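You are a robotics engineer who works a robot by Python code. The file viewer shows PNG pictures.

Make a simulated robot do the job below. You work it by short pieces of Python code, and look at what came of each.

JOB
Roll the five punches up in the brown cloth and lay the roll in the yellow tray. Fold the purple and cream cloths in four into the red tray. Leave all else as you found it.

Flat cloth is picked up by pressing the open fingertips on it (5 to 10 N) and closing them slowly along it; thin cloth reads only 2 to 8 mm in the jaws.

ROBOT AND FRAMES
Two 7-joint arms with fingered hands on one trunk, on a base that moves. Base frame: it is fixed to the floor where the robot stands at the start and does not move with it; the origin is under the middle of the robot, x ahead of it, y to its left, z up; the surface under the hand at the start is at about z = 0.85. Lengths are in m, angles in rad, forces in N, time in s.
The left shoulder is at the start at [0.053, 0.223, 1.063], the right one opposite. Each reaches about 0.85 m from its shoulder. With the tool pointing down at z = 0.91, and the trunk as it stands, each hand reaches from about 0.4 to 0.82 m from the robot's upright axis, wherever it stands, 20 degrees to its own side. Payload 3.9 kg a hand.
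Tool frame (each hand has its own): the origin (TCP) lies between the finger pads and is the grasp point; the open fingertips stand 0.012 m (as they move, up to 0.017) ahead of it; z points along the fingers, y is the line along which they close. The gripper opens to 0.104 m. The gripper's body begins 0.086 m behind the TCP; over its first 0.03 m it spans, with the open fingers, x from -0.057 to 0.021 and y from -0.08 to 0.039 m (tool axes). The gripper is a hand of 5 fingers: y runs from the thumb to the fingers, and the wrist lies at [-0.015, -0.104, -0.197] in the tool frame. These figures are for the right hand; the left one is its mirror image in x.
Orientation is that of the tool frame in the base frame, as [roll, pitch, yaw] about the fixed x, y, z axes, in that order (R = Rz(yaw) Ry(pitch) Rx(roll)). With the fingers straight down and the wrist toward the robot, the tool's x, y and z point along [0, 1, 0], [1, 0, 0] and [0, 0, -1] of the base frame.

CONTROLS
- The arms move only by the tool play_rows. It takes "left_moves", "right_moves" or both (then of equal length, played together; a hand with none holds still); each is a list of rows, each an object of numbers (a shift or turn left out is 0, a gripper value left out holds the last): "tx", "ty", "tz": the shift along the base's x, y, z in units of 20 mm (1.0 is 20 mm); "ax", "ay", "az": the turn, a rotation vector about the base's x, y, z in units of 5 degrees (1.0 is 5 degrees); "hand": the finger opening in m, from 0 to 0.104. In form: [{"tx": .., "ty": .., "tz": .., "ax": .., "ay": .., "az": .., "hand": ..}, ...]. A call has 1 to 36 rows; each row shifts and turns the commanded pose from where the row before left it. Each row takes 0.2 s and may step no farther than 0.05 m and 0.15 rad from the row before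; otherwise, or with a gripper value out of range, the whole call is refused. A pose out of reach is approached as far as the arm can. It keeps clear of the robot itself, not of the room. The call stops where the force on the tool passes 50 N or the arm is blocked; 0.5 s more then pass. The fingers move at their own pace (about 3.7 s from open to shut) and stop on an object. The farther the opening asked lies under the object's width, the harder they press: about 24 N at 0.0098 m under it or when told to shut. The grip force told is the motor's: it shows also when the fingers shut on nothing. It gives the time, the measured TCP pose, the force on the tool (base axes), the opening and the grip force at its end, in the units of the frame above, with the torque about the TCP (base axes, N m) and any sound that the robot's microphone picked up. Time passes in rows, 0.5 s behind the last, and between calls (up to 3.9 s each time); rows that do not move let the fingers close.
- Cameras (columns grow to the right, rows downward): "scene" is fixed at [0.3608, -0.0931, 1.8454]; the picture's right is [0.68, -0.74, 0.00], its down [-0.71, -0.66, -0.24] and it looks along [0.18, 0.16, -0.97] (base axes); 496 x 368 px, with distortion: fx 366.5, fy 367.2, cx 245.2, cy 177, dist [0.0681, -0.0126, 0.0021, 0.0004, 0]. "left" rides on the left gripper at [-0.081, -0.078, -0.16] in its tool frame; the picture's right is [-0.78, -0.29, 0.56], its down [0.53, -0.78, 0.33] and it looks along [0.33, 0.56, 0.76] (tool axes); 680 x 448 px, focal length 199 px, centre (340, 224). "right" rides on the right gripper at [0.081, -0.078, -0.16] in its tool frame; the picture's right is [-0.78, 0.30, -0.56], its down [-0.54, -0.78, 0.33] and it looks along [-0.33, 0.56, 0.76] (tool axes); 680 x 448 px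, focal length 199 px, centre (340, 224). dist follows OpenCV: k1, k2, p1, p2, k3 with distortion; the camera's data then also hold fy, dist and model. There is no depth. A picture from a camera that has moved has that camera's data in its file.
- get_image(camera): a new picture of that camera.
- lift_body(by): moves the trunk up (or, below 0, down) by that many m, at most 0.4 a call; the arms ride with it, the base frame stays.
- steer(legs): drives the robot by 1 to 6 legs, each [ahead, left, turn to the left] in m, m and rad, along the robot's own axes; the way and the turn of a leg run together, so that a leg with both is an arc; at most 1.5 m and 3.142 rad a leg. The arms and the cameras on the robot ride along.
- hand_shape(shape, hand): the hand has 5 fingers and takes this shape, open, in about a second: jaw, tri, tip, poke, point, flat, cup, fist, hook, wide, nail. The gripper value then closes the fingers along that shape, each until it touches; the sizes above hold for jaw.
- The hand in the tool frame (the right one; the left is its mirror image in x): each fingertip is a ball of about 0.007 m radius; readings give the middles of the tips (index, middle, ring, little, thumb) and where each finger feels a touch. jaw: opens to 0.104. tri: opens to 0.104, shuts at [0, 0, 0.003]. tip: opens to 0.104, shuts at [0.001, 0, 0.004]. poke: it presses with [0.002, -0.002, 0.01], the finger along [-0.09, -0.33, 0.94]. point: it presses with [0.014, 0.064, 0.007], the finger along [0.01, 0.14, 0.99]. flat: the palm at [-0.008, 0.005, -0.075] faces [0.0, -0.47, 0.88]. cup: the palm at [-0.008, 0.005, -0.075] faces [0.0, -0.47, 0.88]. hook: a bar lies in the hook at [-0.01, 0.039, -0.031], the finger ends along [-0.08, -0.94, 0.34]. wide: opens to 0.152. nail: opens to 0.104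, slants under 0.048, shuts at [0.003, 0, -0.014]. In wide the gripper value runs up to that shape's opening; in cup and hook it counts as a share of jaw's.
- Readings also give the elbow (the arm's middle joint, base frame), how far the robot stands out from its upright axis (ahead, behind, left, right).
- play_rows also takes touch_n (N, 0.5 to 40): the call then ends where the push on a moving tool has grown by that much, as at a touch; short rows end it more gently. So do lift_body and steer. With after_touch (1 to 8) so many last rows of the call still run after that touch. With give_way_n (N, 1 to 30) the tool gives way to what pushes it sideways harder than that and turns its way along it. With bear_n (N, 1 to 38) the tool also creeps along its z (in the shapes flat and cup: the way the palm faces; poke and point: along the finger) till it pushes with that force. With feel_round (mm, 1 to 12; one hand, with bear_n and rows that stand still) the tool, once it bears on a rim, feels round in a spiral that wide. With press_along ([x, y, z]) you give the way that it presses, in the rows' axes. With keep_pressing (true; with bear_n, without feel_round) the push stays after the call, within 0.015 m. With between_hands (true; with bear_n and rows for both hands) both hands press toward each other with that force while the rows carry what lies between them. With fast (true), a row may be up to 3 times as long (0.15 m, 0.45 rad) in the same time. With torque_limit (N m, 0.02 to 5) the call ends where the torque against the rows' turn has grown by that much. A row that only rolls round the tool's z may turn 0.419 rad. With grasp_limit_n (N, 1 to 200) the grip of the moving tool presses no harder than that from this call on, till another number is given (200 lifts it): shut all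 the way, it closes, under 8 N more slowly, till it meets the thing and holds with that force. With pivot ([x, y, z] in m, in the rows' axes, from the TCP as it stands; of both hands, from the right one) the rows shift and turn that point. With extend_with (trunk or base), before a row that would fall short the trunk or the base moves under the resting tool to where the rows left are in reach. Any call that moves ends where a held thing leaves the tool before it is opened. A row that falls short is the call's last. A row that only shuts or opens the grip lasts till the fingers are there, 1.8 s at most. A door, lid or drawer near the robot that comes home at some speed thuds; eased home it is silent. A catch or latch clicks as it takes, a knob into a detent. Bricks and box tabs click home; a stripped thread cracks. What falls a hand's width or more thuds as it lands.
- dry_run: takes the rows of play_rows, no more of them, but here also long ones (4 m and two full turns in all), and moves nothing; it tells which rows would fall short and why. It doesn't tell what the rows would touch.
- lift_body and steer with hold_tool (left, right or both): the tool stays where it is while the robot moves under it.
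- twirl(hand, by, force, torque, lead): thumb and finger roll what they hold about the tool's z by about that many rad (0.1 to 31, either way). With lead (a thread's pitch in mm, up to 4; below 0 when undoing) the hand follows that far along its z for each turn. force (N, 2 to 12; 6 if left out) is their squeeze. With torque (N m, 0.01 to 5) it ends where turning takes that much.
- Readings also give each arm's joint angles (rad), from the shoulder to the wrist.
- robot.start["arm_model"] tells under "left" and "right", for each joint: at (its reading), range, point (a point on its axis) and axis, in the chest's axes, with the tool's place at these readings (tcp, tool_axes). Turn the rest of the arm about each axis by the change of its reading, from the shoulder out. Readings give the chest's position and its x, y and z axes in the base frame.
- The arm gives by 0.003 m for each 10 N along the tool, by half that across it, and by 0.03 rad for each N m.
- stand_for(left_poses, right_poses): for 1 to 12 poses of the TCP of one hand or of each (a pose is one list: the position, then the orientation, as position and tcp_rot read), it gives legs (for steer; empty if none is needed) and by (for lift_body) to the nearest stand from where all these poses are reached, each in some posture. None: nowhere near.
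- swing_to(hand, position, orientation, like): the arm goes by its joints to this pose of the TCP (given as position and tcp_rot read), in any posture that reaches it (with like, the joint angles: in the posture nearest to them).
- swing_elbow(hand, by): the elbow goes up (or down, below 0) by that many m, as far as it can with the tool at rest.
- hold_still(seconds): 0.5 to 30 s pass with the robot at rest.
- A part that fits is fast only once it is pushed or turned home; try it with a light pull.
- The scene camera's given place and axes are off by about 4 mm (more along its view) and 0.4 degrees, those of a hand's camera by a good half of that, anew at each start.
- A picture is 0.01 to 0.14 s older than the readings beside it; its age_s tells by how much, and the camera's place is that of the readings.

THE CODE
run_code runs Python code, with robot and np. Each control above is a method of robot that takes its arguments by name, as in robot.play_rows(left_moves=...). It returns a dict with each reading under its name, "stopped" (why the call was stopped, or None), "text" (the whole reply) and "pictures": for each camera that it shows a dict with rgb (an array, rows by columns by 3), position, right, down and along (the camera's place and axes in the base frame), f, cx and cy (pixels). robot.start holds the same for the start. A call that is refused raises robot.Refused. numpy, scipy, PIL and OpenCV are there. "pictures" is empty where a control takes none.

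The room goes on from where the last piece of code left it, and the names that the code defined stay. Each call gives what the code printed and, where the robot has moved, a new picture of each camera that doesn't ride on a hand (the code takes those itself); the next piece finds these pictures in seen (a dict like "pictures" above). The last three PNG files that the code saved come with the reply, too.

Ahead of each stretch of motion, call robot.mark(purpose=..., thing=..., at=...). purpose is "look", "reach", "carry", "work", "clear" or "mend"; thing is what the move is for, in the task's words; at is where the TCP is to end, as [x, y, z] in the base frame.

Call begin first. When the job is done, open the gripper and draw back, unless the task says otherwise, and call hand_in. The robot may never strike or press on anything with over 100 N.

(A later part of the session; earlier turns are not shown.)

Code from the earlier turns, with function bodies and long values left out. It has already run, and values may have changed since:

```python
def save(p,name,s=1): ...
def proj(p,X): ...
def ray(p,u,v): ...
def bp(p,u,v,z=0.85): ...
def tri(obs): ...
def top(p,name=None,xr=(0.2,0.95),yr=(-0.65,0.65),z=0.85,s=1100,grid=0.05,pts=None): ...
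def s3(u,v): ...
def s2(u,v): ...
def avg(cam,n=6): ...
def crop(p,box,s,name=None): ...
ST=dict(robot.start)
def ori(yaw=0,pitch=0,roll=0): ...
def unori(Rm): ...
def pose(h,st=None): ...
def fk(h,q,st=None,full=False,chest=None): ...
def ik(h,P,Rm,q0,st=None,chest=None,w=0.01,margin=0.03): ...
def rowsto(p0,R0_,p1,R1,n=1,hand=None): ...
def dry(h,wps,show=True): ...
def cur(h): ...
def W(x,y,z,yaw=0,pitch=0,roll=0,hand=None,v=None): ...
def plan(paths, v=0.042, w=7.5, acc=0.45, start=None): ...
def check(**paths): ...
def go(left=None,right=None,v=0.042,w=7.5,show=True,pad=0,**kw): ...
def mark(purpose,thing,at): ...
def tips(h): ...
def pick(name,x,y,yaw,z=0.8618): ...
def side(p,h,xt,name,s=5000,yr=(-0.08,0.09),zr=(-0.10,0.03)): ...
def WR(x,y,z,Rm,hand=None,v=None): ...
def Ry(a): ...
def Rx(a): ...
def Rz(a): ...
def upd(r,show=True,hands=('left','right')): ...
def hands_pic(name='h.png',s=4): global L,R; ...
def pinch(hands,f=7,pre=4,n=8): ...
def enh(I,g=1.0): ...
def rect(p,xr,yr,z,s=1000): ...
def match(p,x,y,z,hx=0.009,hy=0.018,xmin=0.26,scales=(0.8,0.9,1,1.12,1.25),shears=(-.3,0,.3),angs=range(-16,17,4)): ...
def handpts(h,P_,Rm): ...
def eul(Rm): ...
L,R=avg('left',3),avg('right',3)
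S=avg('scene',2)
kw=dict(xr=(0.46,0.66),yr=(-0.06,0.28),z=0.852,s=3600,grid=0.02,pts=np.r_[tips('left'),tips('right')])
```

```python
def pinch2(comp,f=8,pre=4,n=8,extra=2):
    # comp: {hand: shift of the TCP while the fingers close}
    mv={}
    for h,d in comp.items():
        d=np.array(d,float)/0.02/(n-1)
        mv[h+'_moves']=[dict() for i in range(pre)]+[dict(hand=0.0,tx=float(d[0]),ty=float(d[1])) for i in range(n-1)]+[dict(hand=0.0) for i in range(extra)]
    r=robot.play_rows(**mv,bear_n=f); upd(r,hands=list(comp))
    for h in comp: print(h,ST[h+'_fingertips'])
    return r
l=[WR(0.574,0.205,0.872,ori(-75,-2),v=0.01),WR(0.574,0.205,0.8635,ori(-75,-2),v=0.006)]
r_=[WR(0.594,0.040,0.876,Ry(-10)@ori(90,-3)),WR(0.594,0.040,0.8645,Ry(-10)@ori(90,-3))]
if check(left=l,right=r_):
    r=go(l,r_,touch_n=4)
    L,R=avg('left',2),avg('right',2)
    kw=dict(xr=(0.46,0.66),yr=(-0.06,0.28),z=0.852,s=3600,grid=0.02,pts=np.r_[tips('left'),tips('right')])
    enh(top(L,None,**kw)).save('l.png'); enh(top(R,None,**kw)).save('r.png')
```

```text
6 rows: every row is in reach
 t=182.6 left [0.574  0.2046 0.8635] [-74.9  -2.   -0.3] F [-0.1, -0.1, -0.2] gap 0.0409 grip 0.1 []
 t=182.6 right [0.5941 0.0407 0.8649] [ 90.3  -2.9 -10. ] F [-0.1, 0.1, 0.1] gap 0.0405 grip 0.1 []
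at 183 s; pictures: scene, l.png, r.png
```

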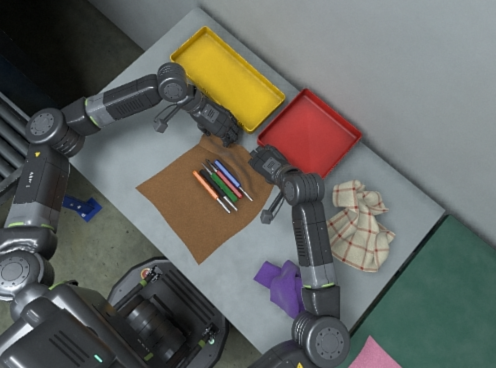

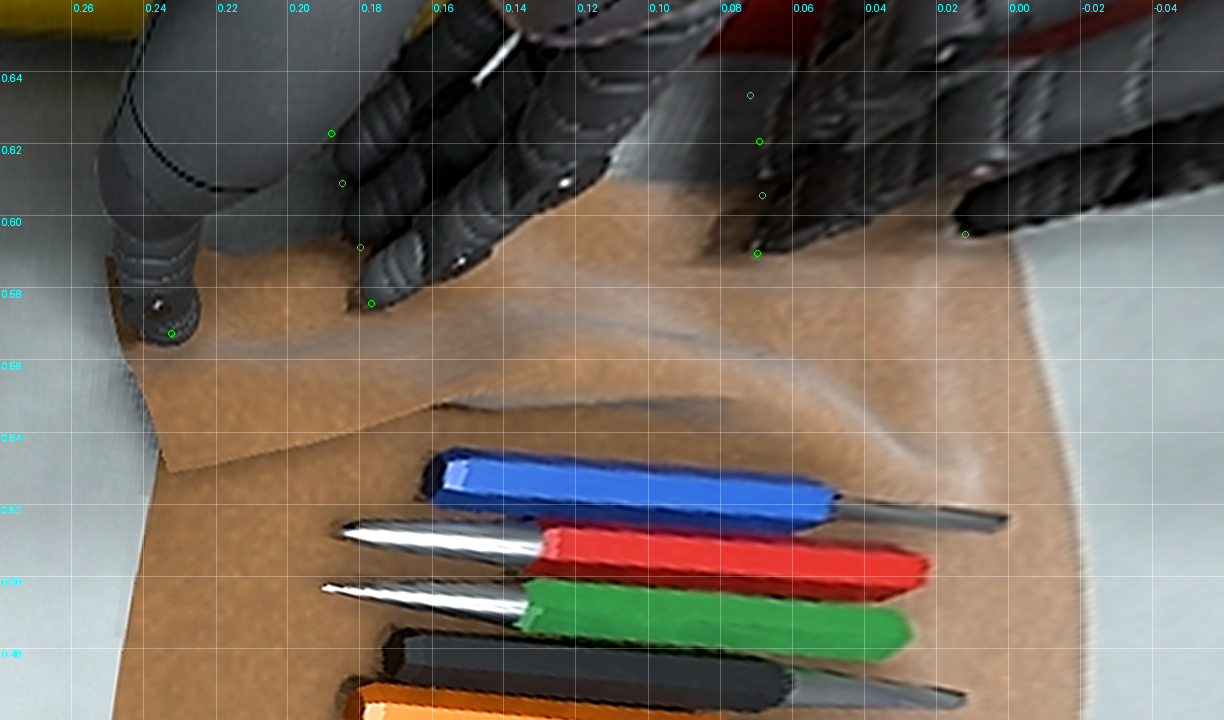

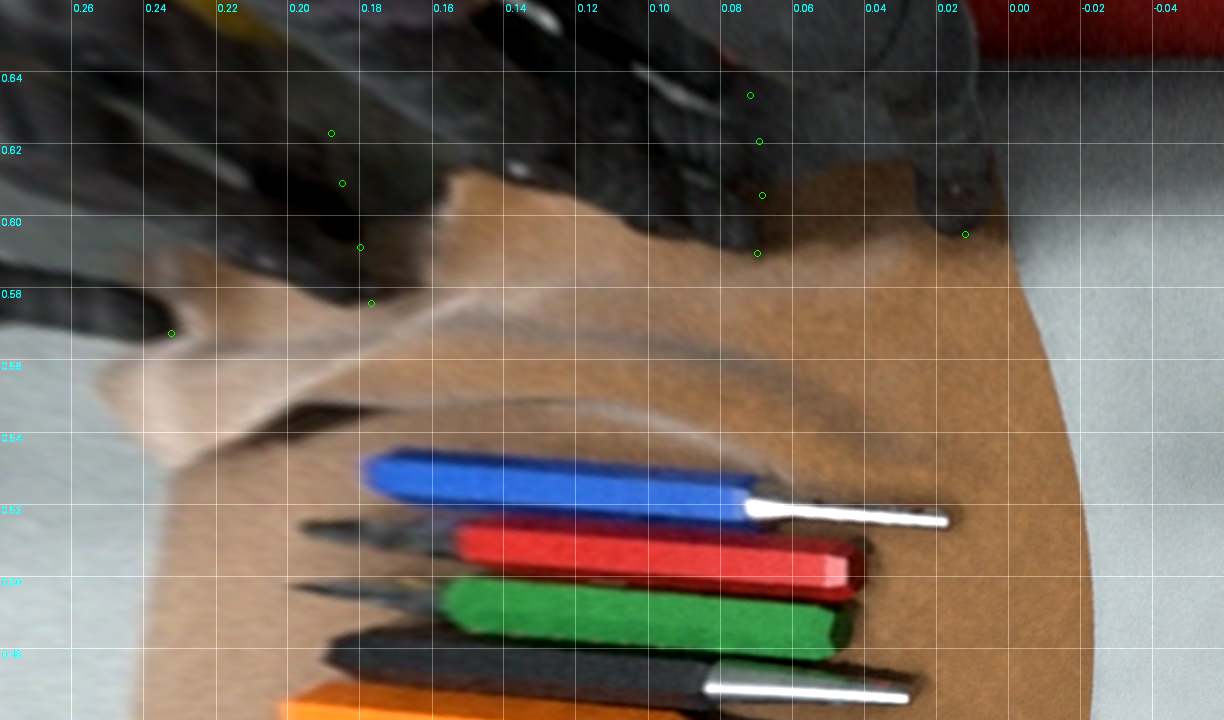

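```python
pinch2({'left':(0.003,-0.010),'right':(0.0,0.012)})
hands_pic()
kw=dict(xr=(0.46,0.66),yr=(-0.06,0.28),z=0.854,s=3600,grid=0.02,pts=np.r_[tips('left'),tips('right')])
enh(top(L,None,**kw)).save('l.png'); enh(top(R,None,**kw)).save('r.png')
```

```text
t=185.9 left [0.5767 0.1958 0.8628] [-74.7  -1.9  -0.1] F [-0.2, 2.3, 7.8] gap 0.0 grip 24.0 [('left_touch', [None, None, None, None, [-0.0009, -0.0065, 0.0087]])]
 t=185.9 right [0.5945 0.0523 0.8638] [ 90.3  -2.8 -10.2] F [-1.2, -0.1, 8.2] gap 0.0 grip 24.1 [('right_touch', [None, None, None, [-0.0493, 0.0062, -0.0134], [0.0005, -0.0169, 0.0127]])]
left [[-0.006, 0.0021, 0.0028], [0.0112, -0.0007, 0.0044], [0.0284, 0.0, 0.0001], [0.0415, 0.002, -0.0115], [0.0015, -0.0061, 0.0042]]
right [[0.0054, -0.0007, 0.0029], [-0.0136, 0.0019, 0.0056], [-0.0274, 0.0004, -0.0002], [-0.0403, 0.0018, -0.0126], [-0.0027, -0.0127, 0.0043]]
at 188 s; pictures: scene, h.png, l.png, r.png
```

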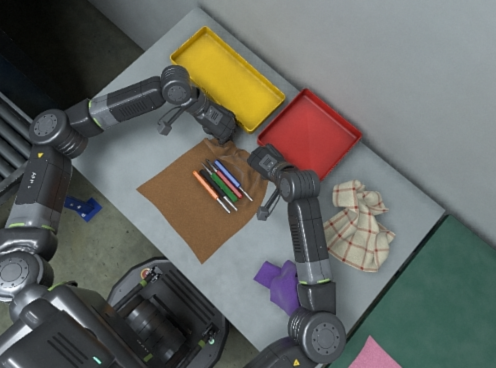

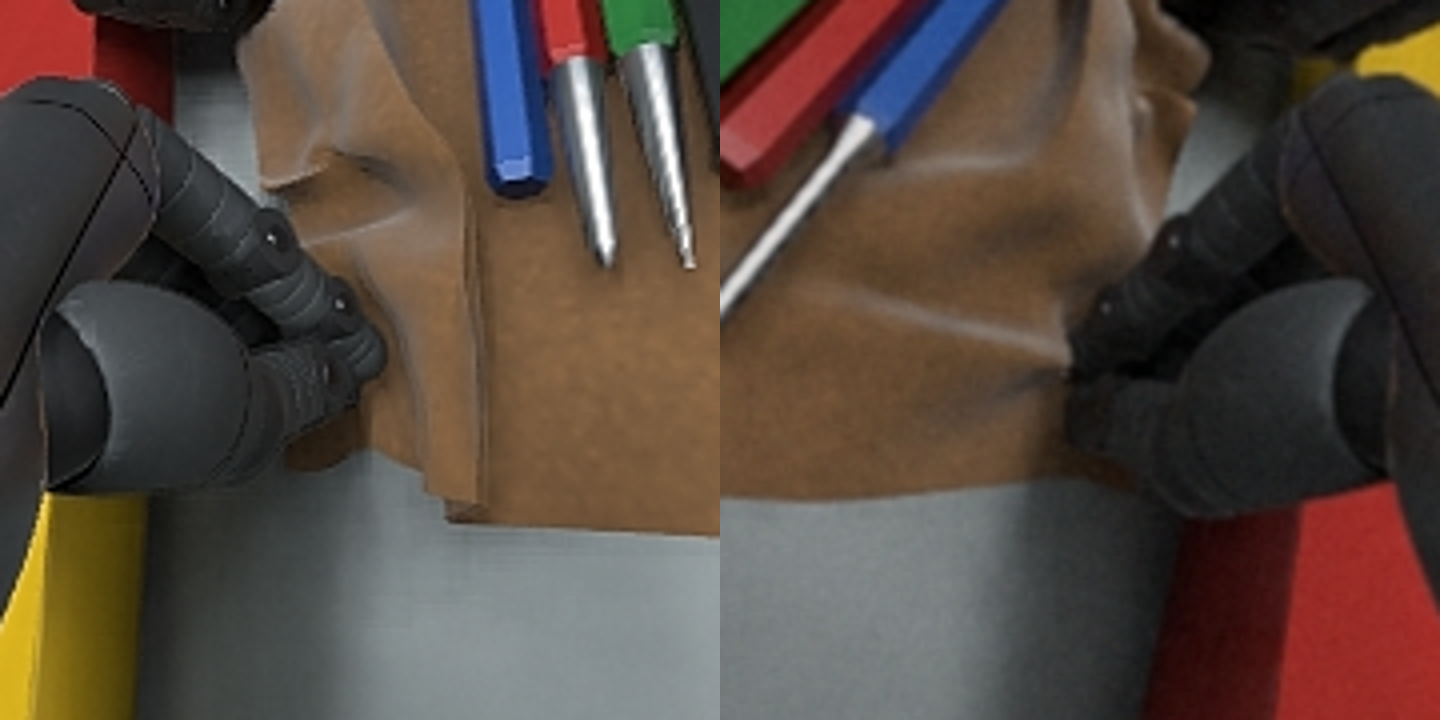

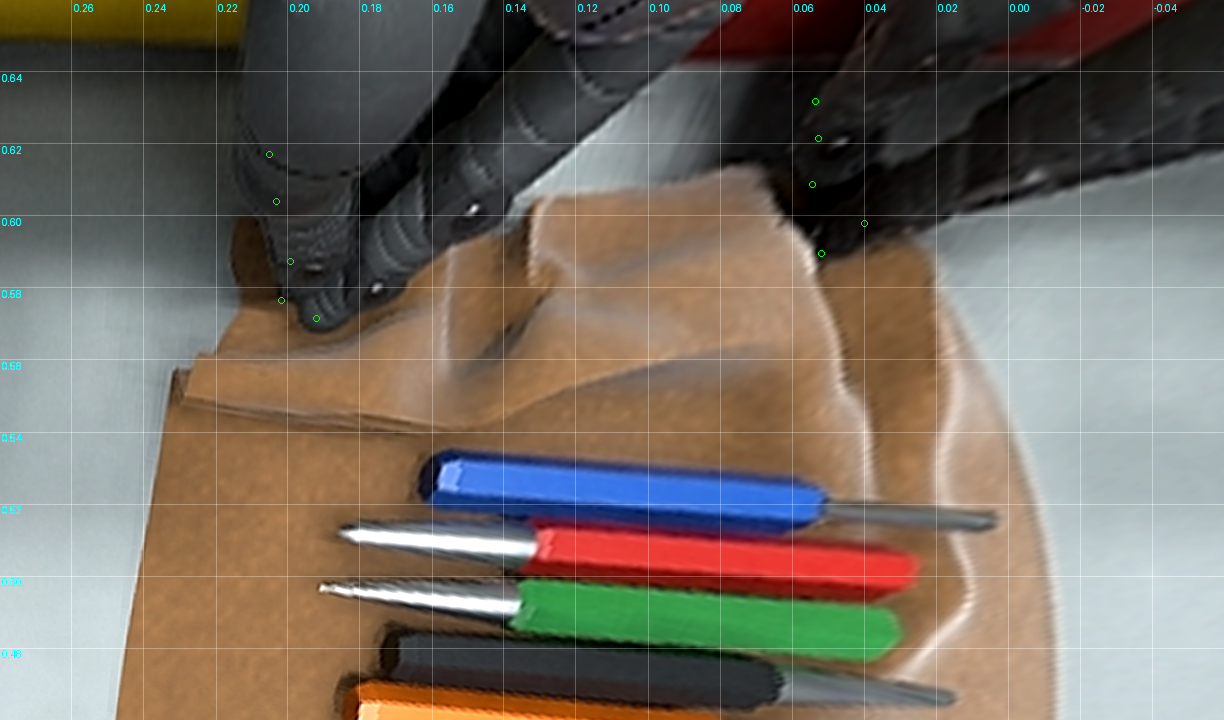

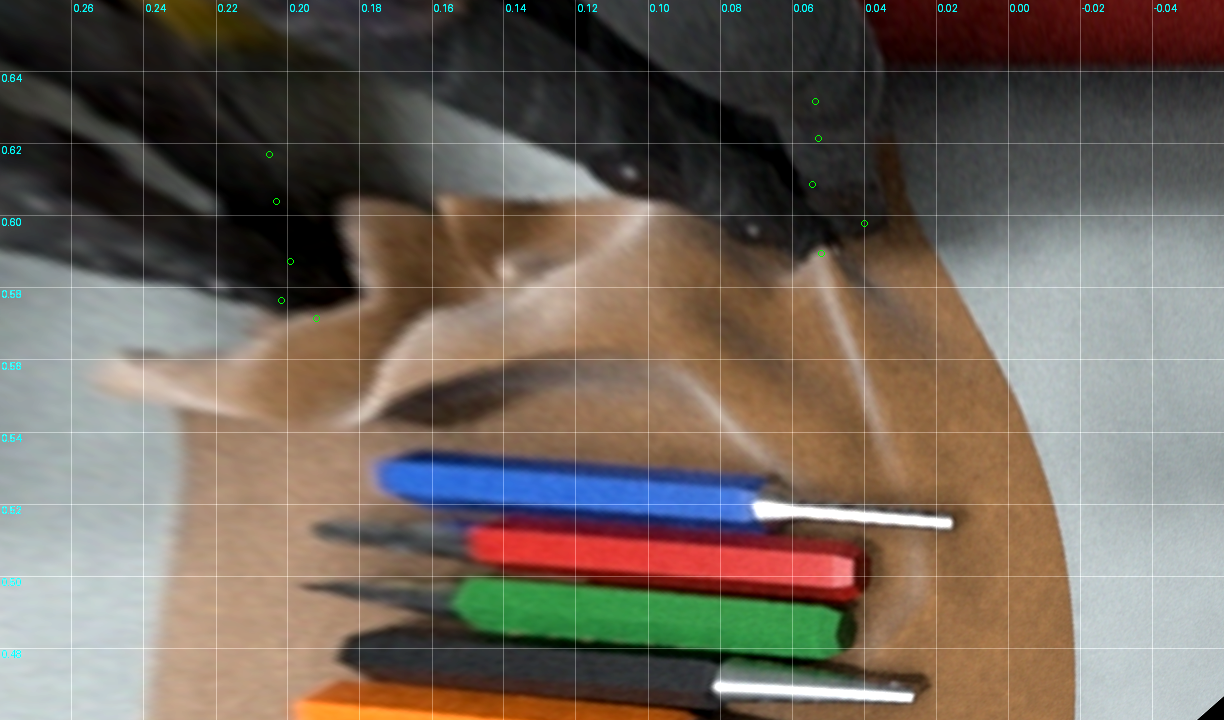

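```python
mark('work','brown cloth',[0.55,0.198,0.91])
go([WR(0.570,0.197,0.885,Ry(-5)@ori(-76,-2),v=0.01),WR(0.548,0.198,0.915,Ry(-15)@ori(-80,-2),v=0.015)],[WR(0.583,0.044,0.885,Ry(-12)@ori(88,-3)),WR(0.542,0.030,0.915,Ry(-17)@ori(82,-2))])
L,R=avg('left',2),avg('right',2); save(L,'l.png',2); save(R,'r.png',2)
```

```text
t=190.1 left [0.5486 0.1976 0.9101] [-80.8  -4.7  14.8] F [0.2, -0.1, -0.3] gap 0.0 grip 3.2 []
 t=190.1 right [0.5427 0.0299 0.9105] [ 83.2  -4.2 -16.3] F [0.2, 0.3, 0.1] gap 0.0 grip 20.6 []
at 190 s; pictures: scene, l.png, r.png
```

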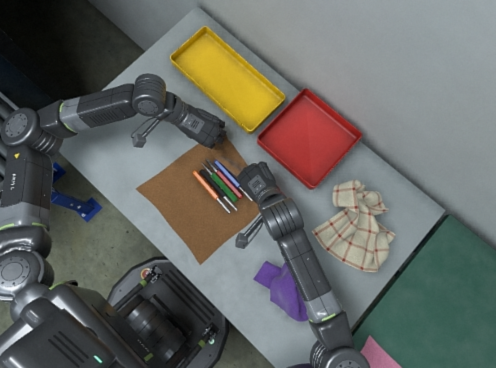

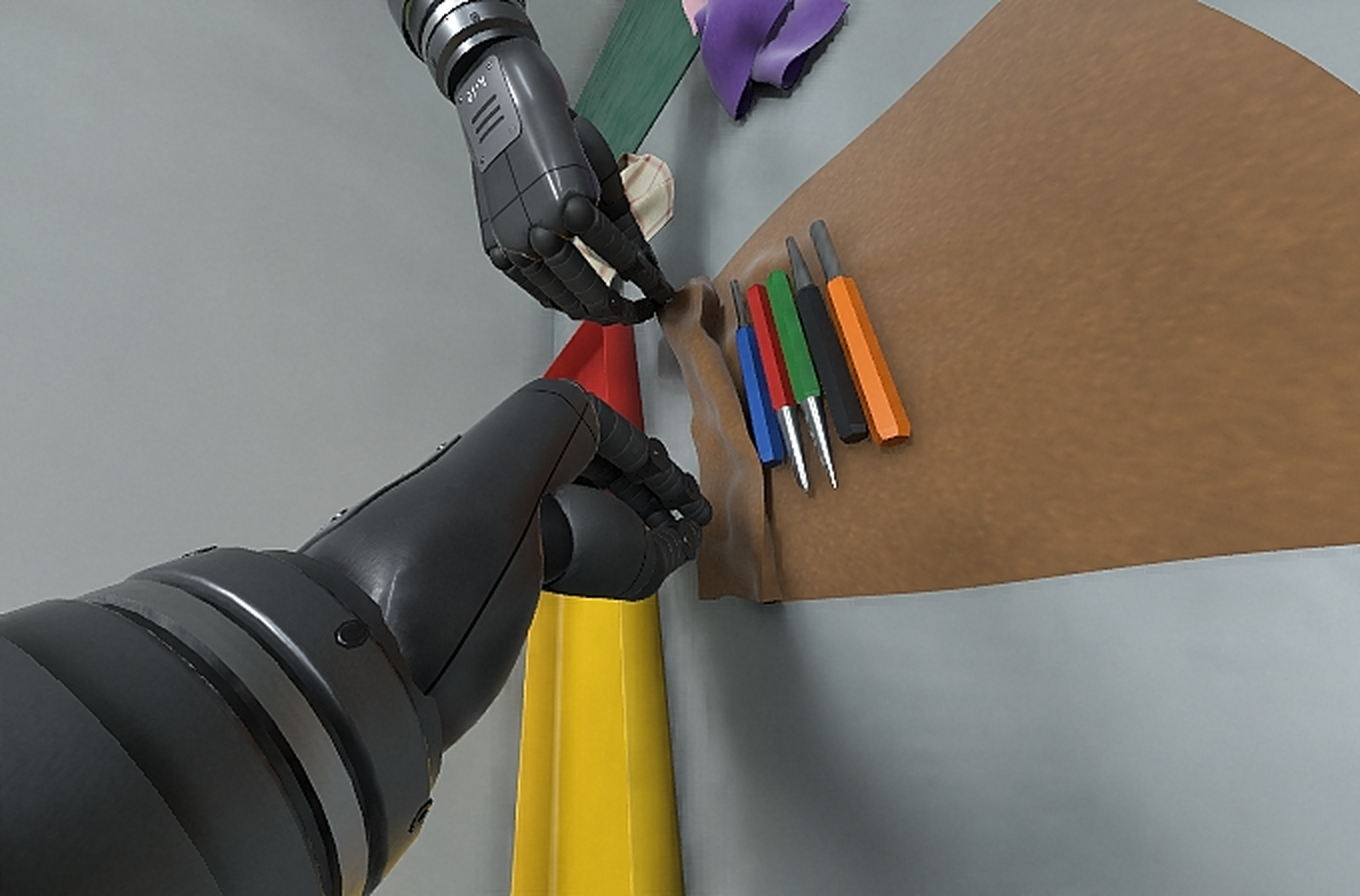

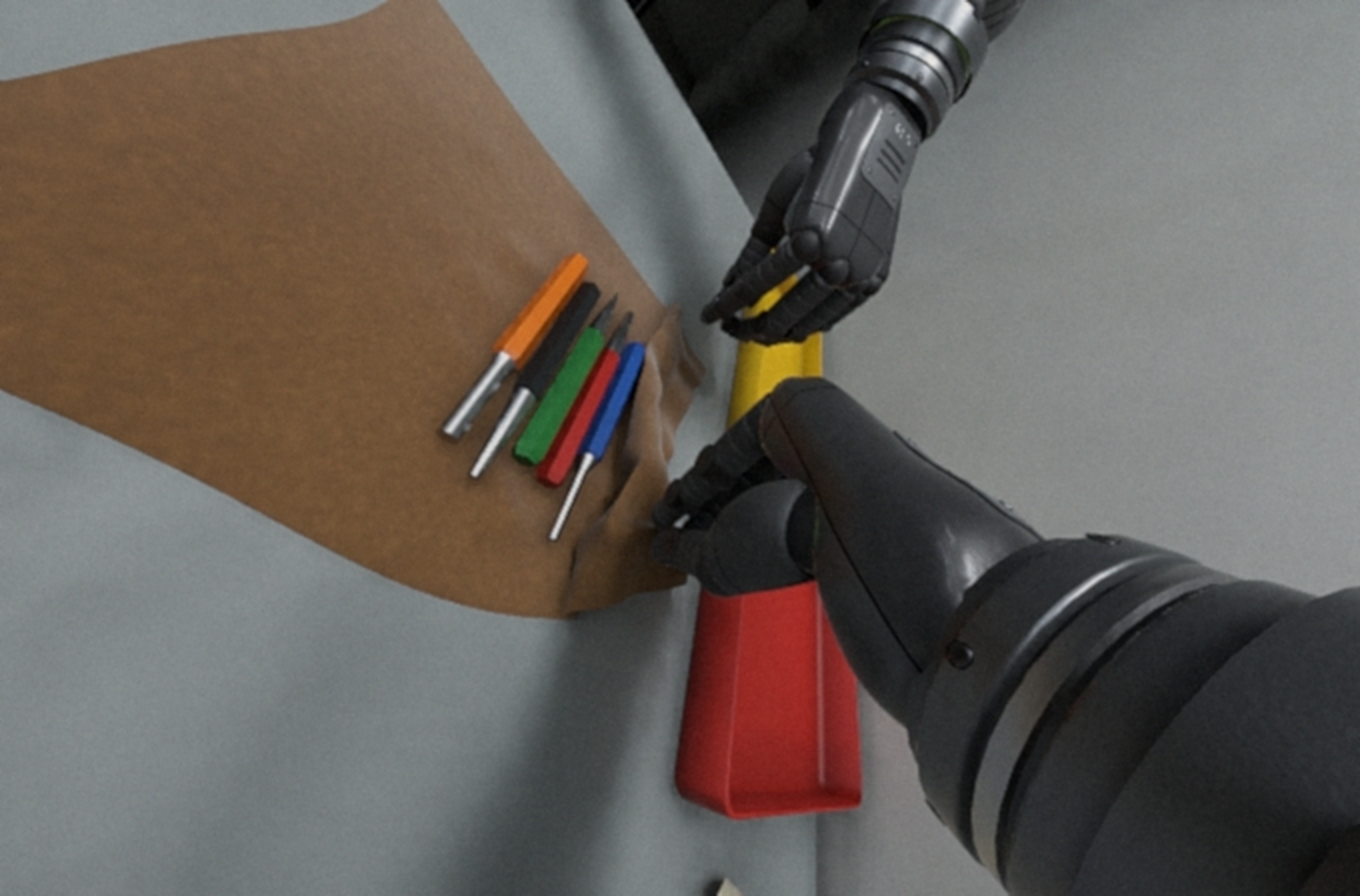

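```python
mark('mend','brown cloth',[0.572,0.20,0.88])
go([W(0.570,0.198,0.886,-82,hand=0.044)],pad=5)
L,R=avg('left',3),avg('right',3); S=avg('scene',2)
kw=dict(xr=(0.46,0.66),yr=(-0.06,0.28),z=0.853,s=3600,grid=0.02,pts=np.r_[tips('left'),tips('right')])
enh(top(L,None,**kw)).save('l.png'); enh(top(R,None,**kw)).save('r.png'); hands_pic()
```

```text
t=192.5 left [0.5697 0.1972 0.8861] [-82.   -0.3   0.1] F [0.1, 0.1, 0.0] gap 0.0445 grip 0.0 []
at 193 s; pictures: scene, l.png, r.png, h.png
```

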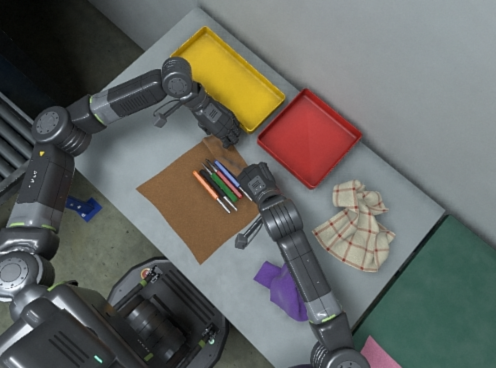

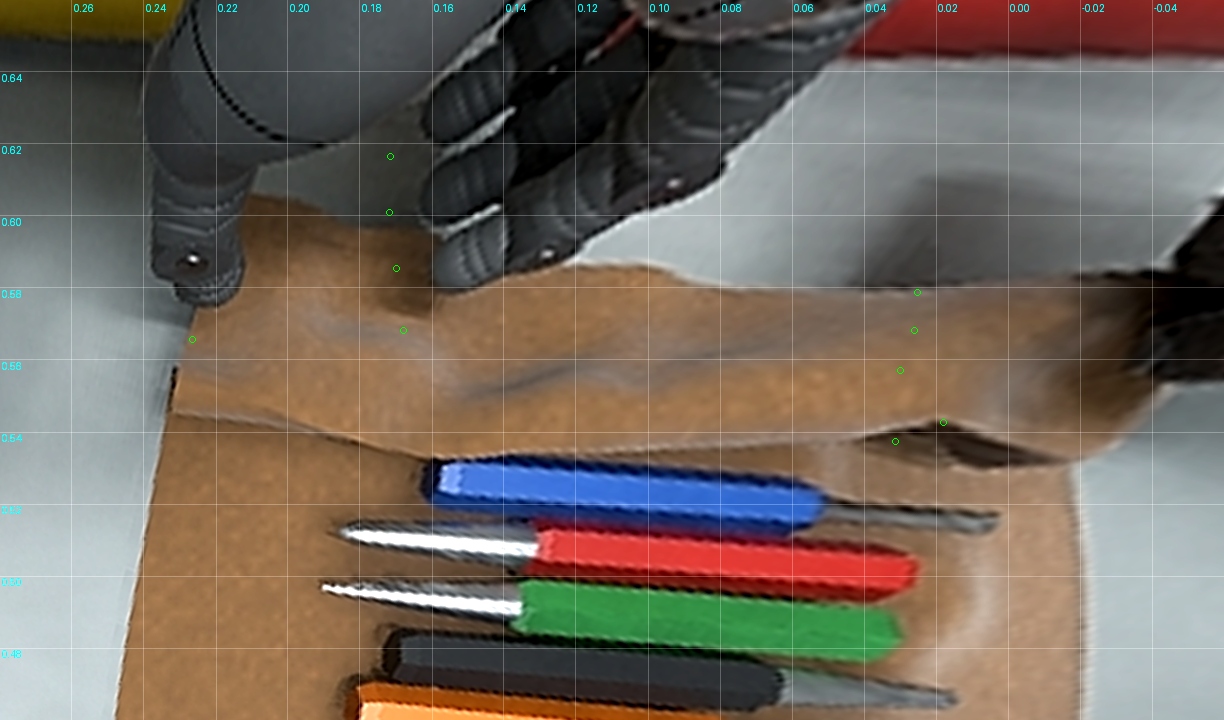

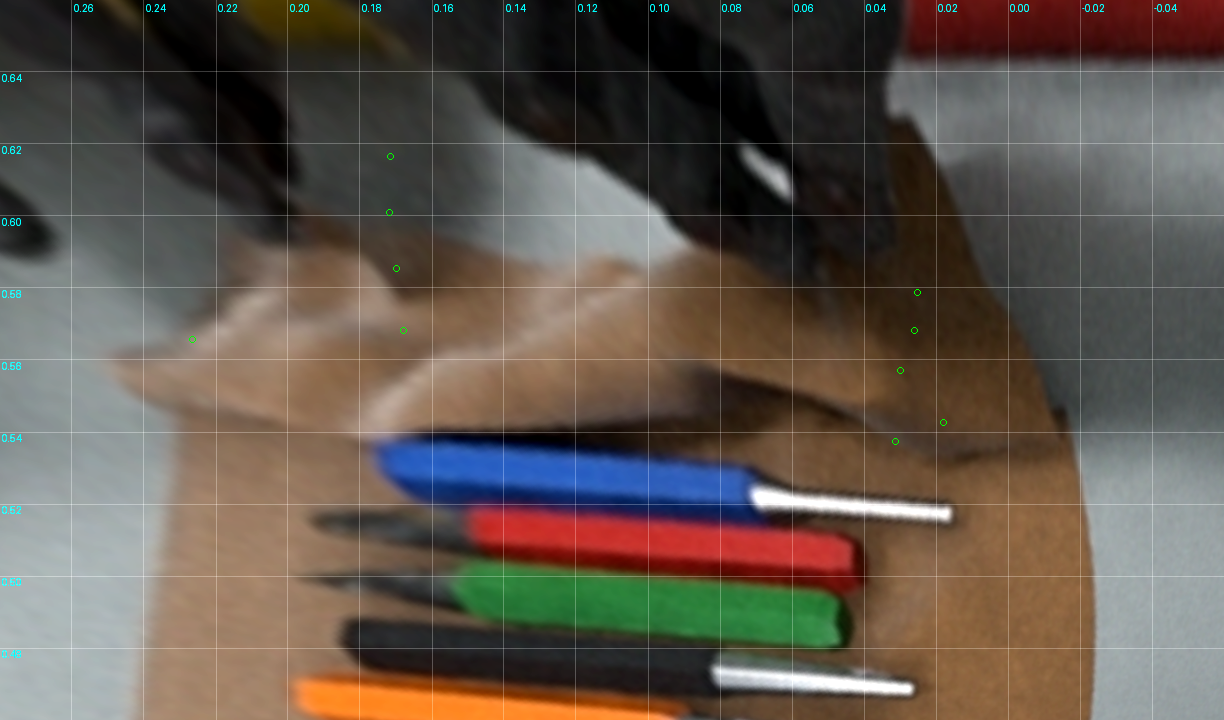

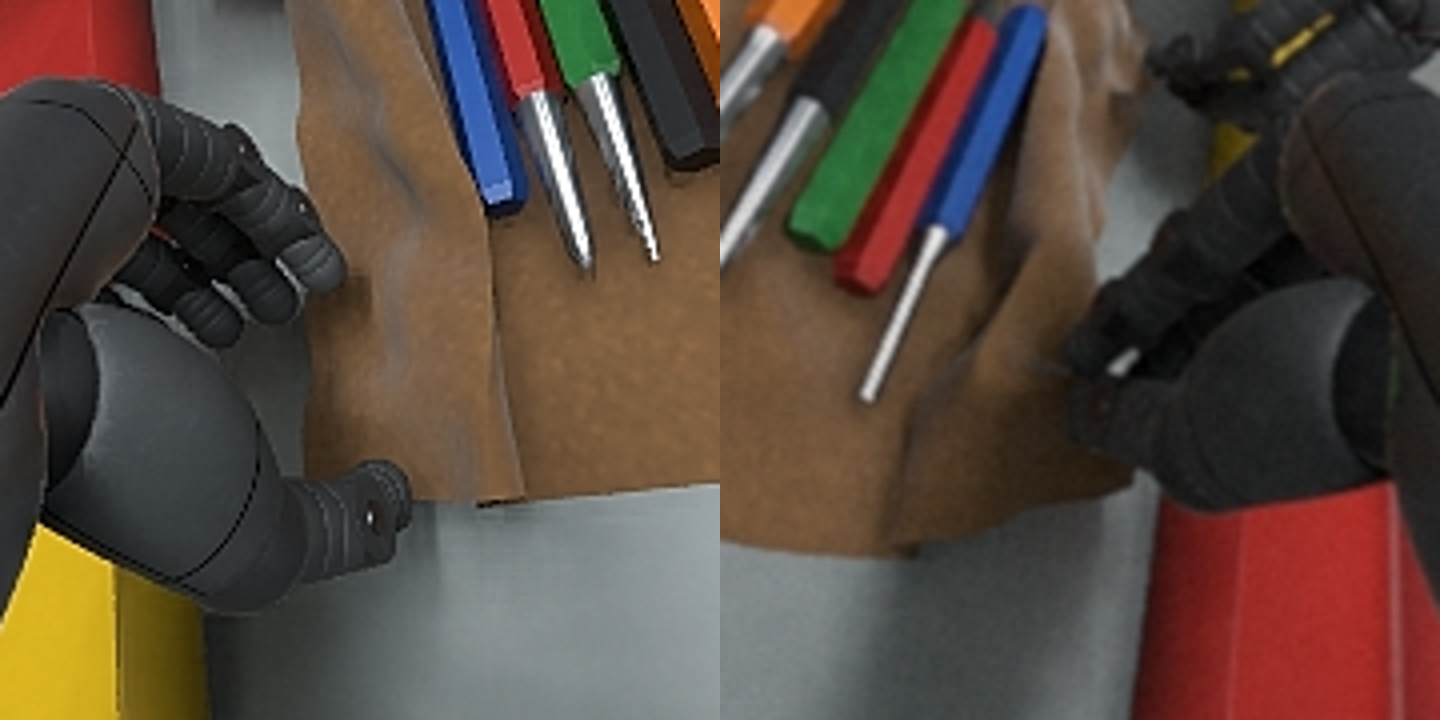

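```python
def loadpos(h,t0,r):
    p,Rm=pose(h); tq=np.array(r[h+'_torque'])-t0; F=np.array(r.get(h+'_mean force',r[h+'_wrist_force']))
    tl=Rm.T@tq; Fl=Rm.T@F
    print(h,'F tool',np.round(Fl,2),'tq tool',np.round(tl,3),'load at x,y mm',np.round([-tl[1]/Fl[2]*1000,tl[0]/Fl[2]*1000],1))
l=[W(0.583,0.181,0.874,-96,v=0.012,hand=0.041),W(0.583,0.181,0.864,-96,v=0.006)]
r_=[WR(0.553,0.042,0.893,Ry(-17)@ori(82,-2)),WR(0.558,0.047,0.886,Ry(-17)@ori(82,-2))]
go(l,r_,touch_n=4)
t0=np.array(ST['left_torque']); print(t0)
r=upd(robot.play_rows(left_moves=[{} for i in range(4)],bear_n=6.5,keep_pressing=True),hands=['left'])
loadpos('left',t0,r); print(ST['left_fingertips'])
L=avg('left',2)
kw=dict(xr=(0.46,0.66),yr=(-0.06,0.28),z=0.853,s=3600,grid=0.02,pts=np.r_[tips('left'),tips('right')])
enh(top(L,None,**kw)).save('l.png')
```

```text
t=194.9 left [0.5828 0.1809 0.8635] [-96.3   0.2   0. ] F [0.3, 0.1, 0.1] gap 0.0405 grip 0.1 []
 t=194.9 right [0.5583 0.0468 0.8858] [ 82.9  -4.1 -16.9] F [-0.1, 0.1, 0.2] gap 0.0 grip 20.4 []
[ 0.    0.04 -0.03]
 t=195.9 left [0.5835 0.1804 0.8621] [-96.3   0.    0.1] F [0.3, 0.0, 8.1] gap 0.0407 grip 0.0 []
left F tool [-0.37 -0.25 -4.91] tq tool [-0.127 -0.056 -0.01 ] load at x,y mm [-11.5  25.8]
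[[-0.0056, 0.0269, 0.0042], [0.0114, 0.0273, 0.0032], [0.0279, 0.0279, 0.0], [0.0426, 0.0299, -0.0119], [-0.0009, -0.0284, 0.0033]]
at 196 s; pictures: scene, l.png
```

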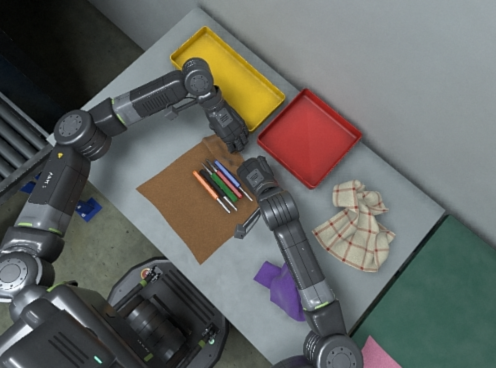

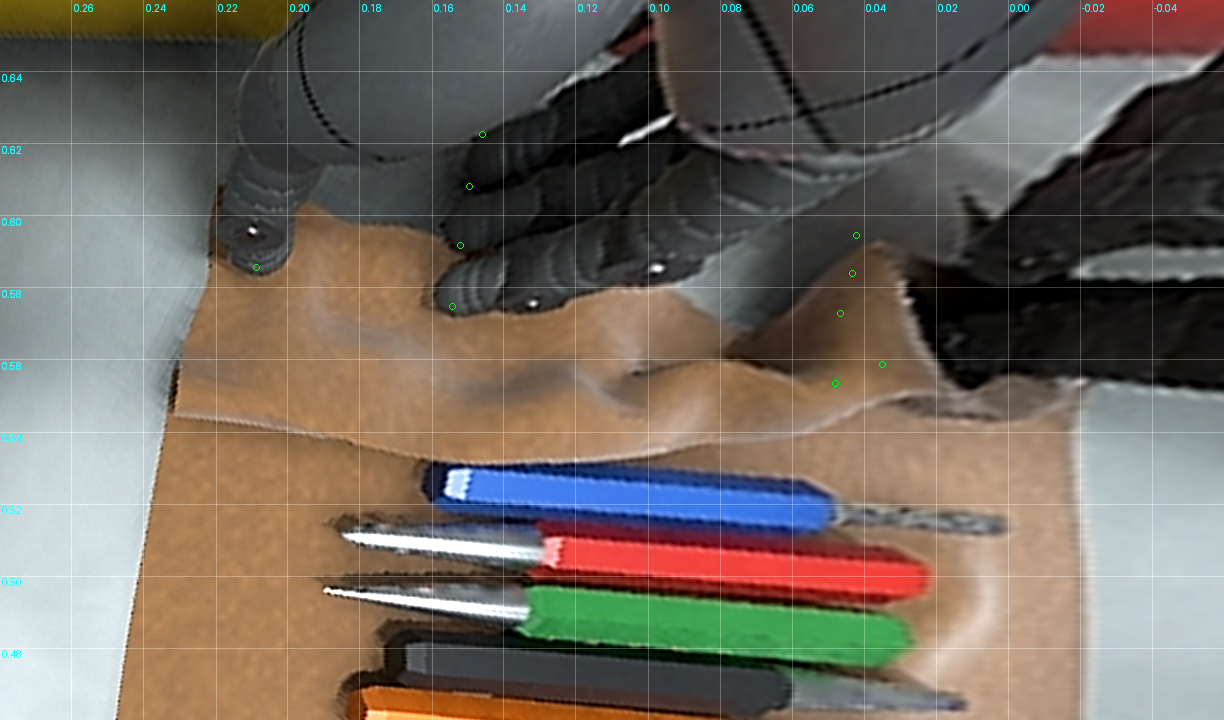

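```python
def loadpos(h,t0,r):
    p,Rm=pose(h); tq=np.array(r[h+'_torque'])-t0; F=np.array(r[h+'_wrist_force'])
    tl=Rm.T@tq; Fl=Rm.T@F
    xy=np.array([-(tl[1]-0.012*Fl[0])/Fl[2]*1000,(tl[0]+0.012*Fl[1])/Fl[2]*1000])
    print(h,'F tool',np.round(Fl,2),'load at x,y mm',np.round(xy,1)); return xy
r=upd(robot.play_rows(left_moves=[dict(ax=-0.12,ay=0.013),{},{}],bear_n=7,keep_pressing=True),hands=['left'])
xy=loadpos('left',t0,r)
if abs(xy[1])<14:
    pinch(['left'],pre=1,n=6)
    hands_pic()
```

```text
t=196.9 left [0.5836 0.1806 0.8621] [-96.3  -0.4   0.3] F [-0.8, 0.3, 7.3] gap 0.0409 grip 0.1 [('left_touch', [None, None, None, None, [-0.0037, -0.0314, 0.0122]])]
left F tool [-0.79 -0.16 -7.31] load at x,y mm [ -1.3 -10.5]
 t=200.3 left [0.5837 0.18   0.8632] [-96.3  -0.5   0.3] F [0.7, -0.2, 7.0] gap 0.0 grip 24.2 []
left [[-0.0079, 0.0047, 0.0055], [0.007, 0.0023, 0.0046], [0.0277, 0.0008, -0.0002], [0.0431, 0.0019, -0.0118], [-0.0014, -0.0102, 0.0034]]
at 200 s; pictures: scene, h.png
```

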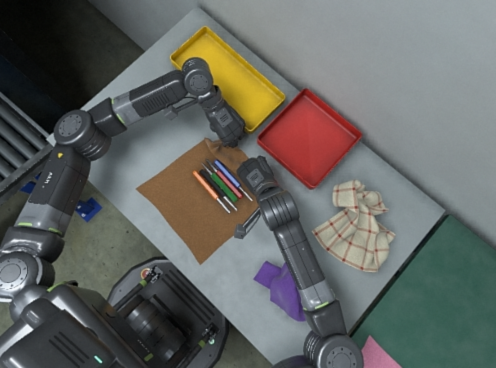

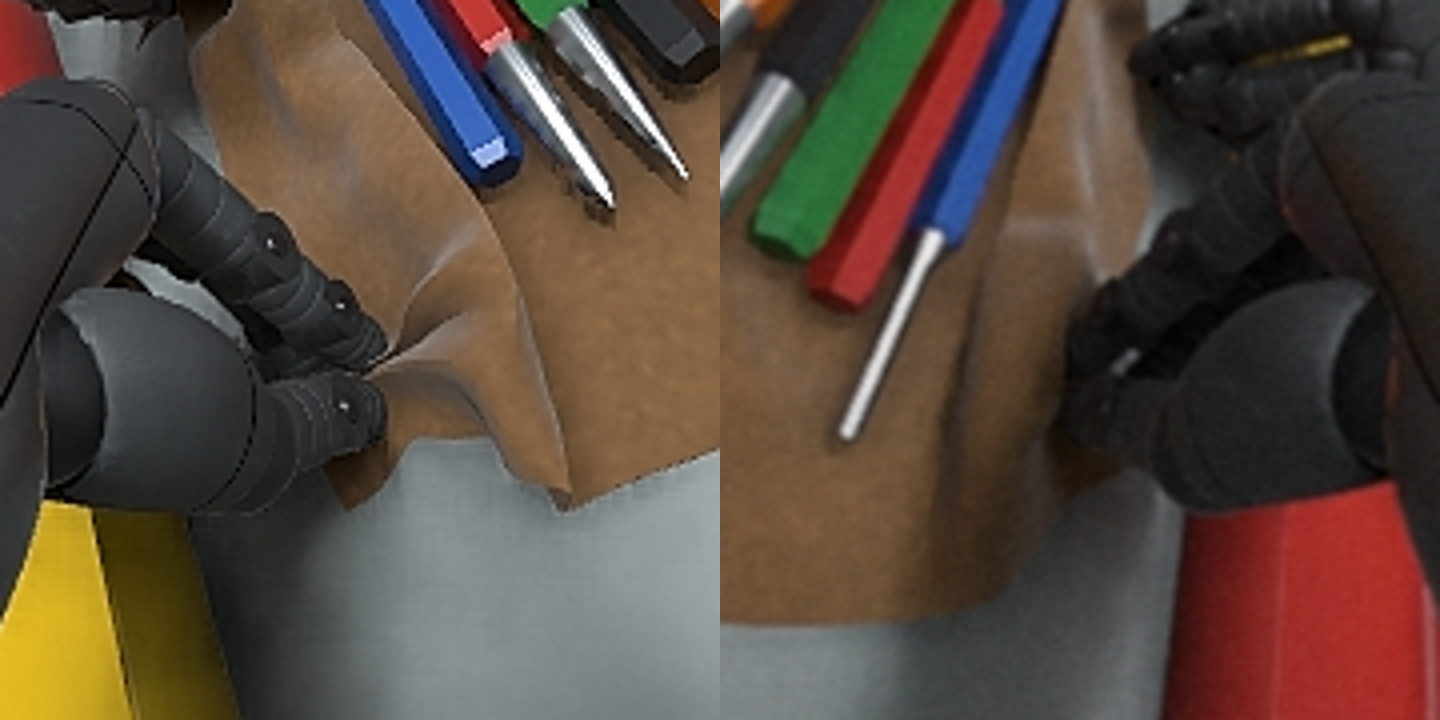

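```python
mark('work','brown cloth',[0.525,0.195,0.93])
go([WR(0.574,0.185,0.888,Ry(-6)@ori(-92),v=0.012),WR(0.528,0.194,0.932,Ry(-24)@ori(-84),v=0.018)],[WR(0.556,0.044,0.892,Ry(-17)@ori(82,-2)),WR(0.518,0.034,0.928,Ry(-26)@ori(78,-2))])
L,R=avg('left',2),avg('right',2); save(L,'l.png',2); save(R,'r.png',2)
```

```text
t=202.4 left [0.5268 0.1938 0.928 ] [-84.6  -2.6  23.5] F [-0.1, -2.5, -0.4] gap 0.0 grip 24.5 []
 t=202.4 right [0.5185 0.0351 0.9278] [ 80.1  -6.6 -25.6] F [0.1, 2.5, 0.1] gap 0.0 grip 23.9 []
at 203 s; pictures: scene, l.png, r.png
```

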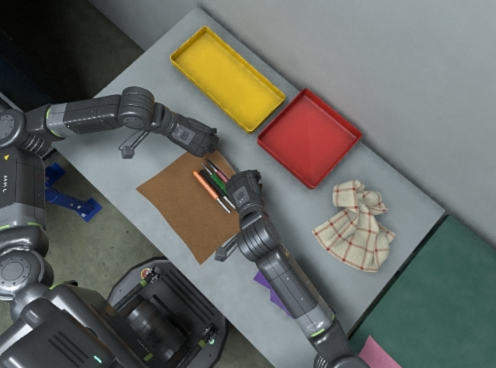

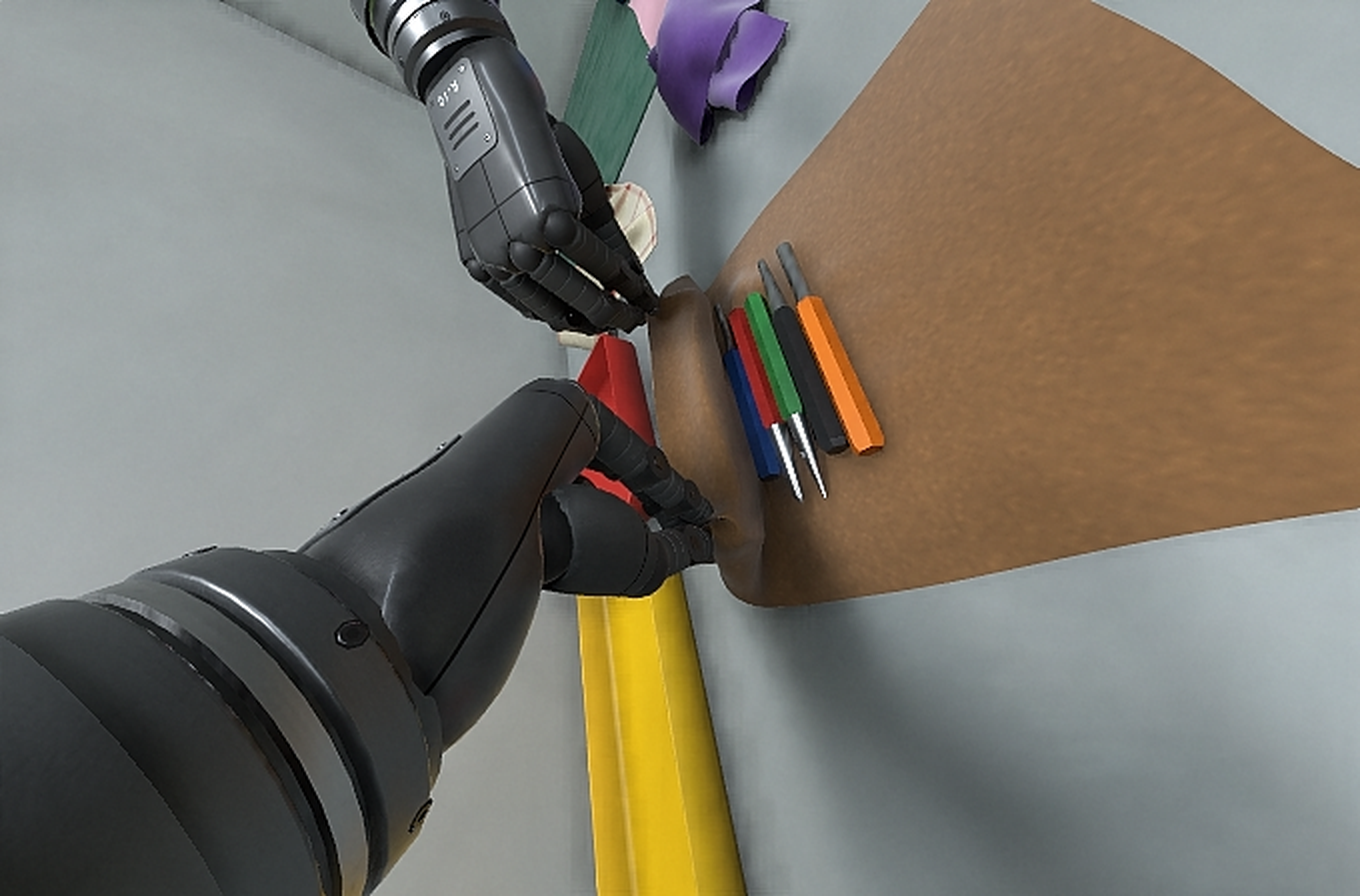

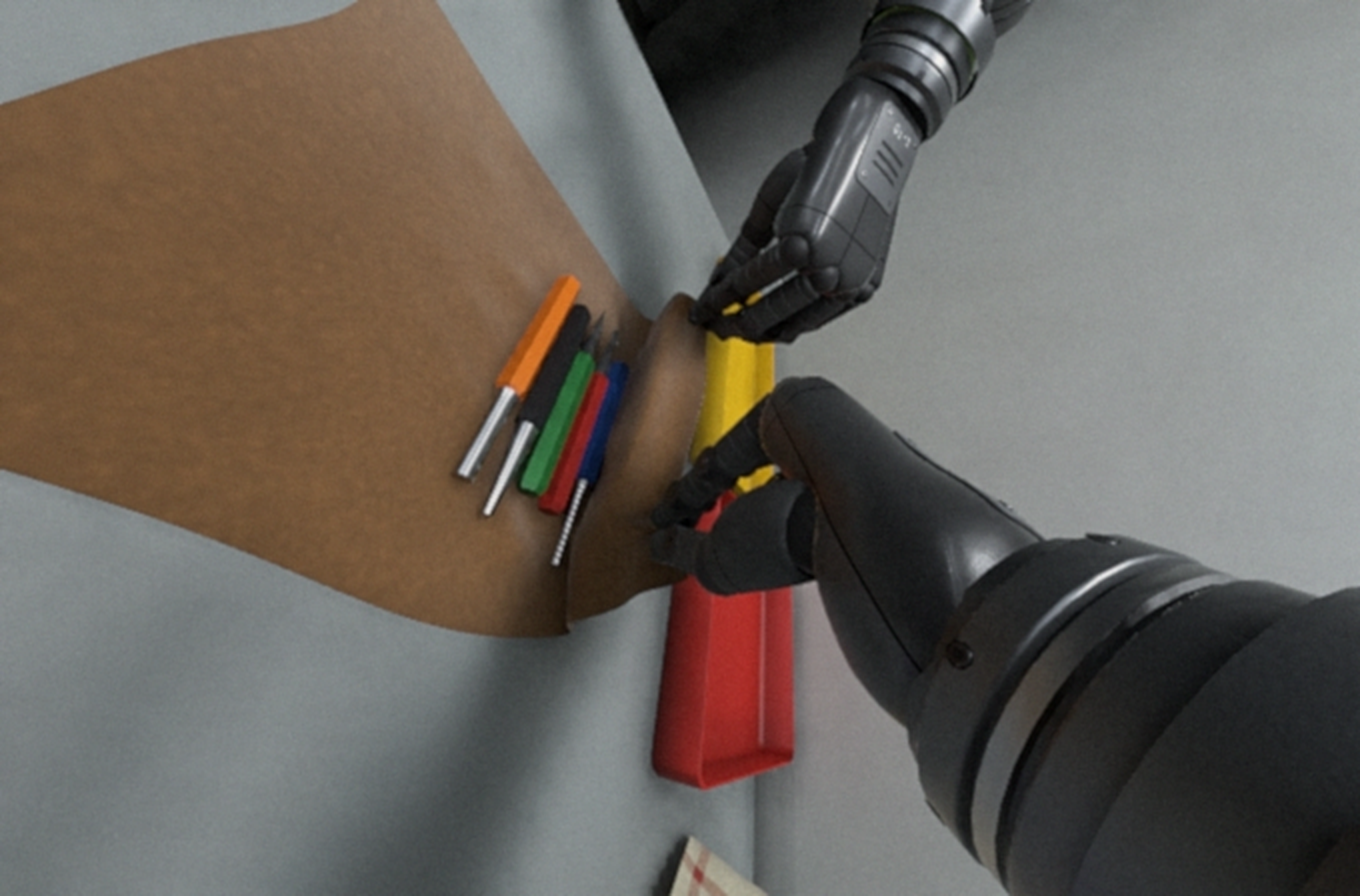

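```python
l=[WR(0.492,0.194,0.925,Ry(-40)@ori(-80),v=0.015),WR(0.462,0.194,0.900,Ry(-51)@ori(-78),v=0.012),WR(0.447,0.194,0.885,Ry(-55)@ori(-78),v=0.008)]
r_=[WR(0.482,0.036,0.923,Ry(-40)@ori(78,-2)),WR(0.451,0.037,0.899,Ry(-51)@ori(76,-2)),WR(0.436,0.037,0.884,Ry(-55)@ori(76,-2))]
if check(left=l,right=r_):
    mark('work','brown cloth',[0.447,0.194,0.885])
    go(l,r_)
    L,R=avg('left',2),avg('right',2); save(L,'l.png',2); save(R,'r.png',2)
    S=avg('scene',2); top(S,'s.png',xr=(0.24,0.66),yr=(-0.08,0.32),z=0.86,s=2400,grid=0.02,pts=np.r_[tips('left'),tips('right')])
```

```text
10 rows: every row is in reach
 t=205.3 left [0.4479 0.1947 0.8849] [-82.8  -9.8  54. ] F [0.1, -2.3, 0.0] gap 0.0 grip 23.7 []
 t=205.3 right [0.435  0.0372 0.8837] [ 83.6 -12.8 -54.3] F [0.1, 2.1, 0.3] gap 0.0 grip 24.6 []
at 205 s; pictures: scene, l.png, r.png, s.png
```

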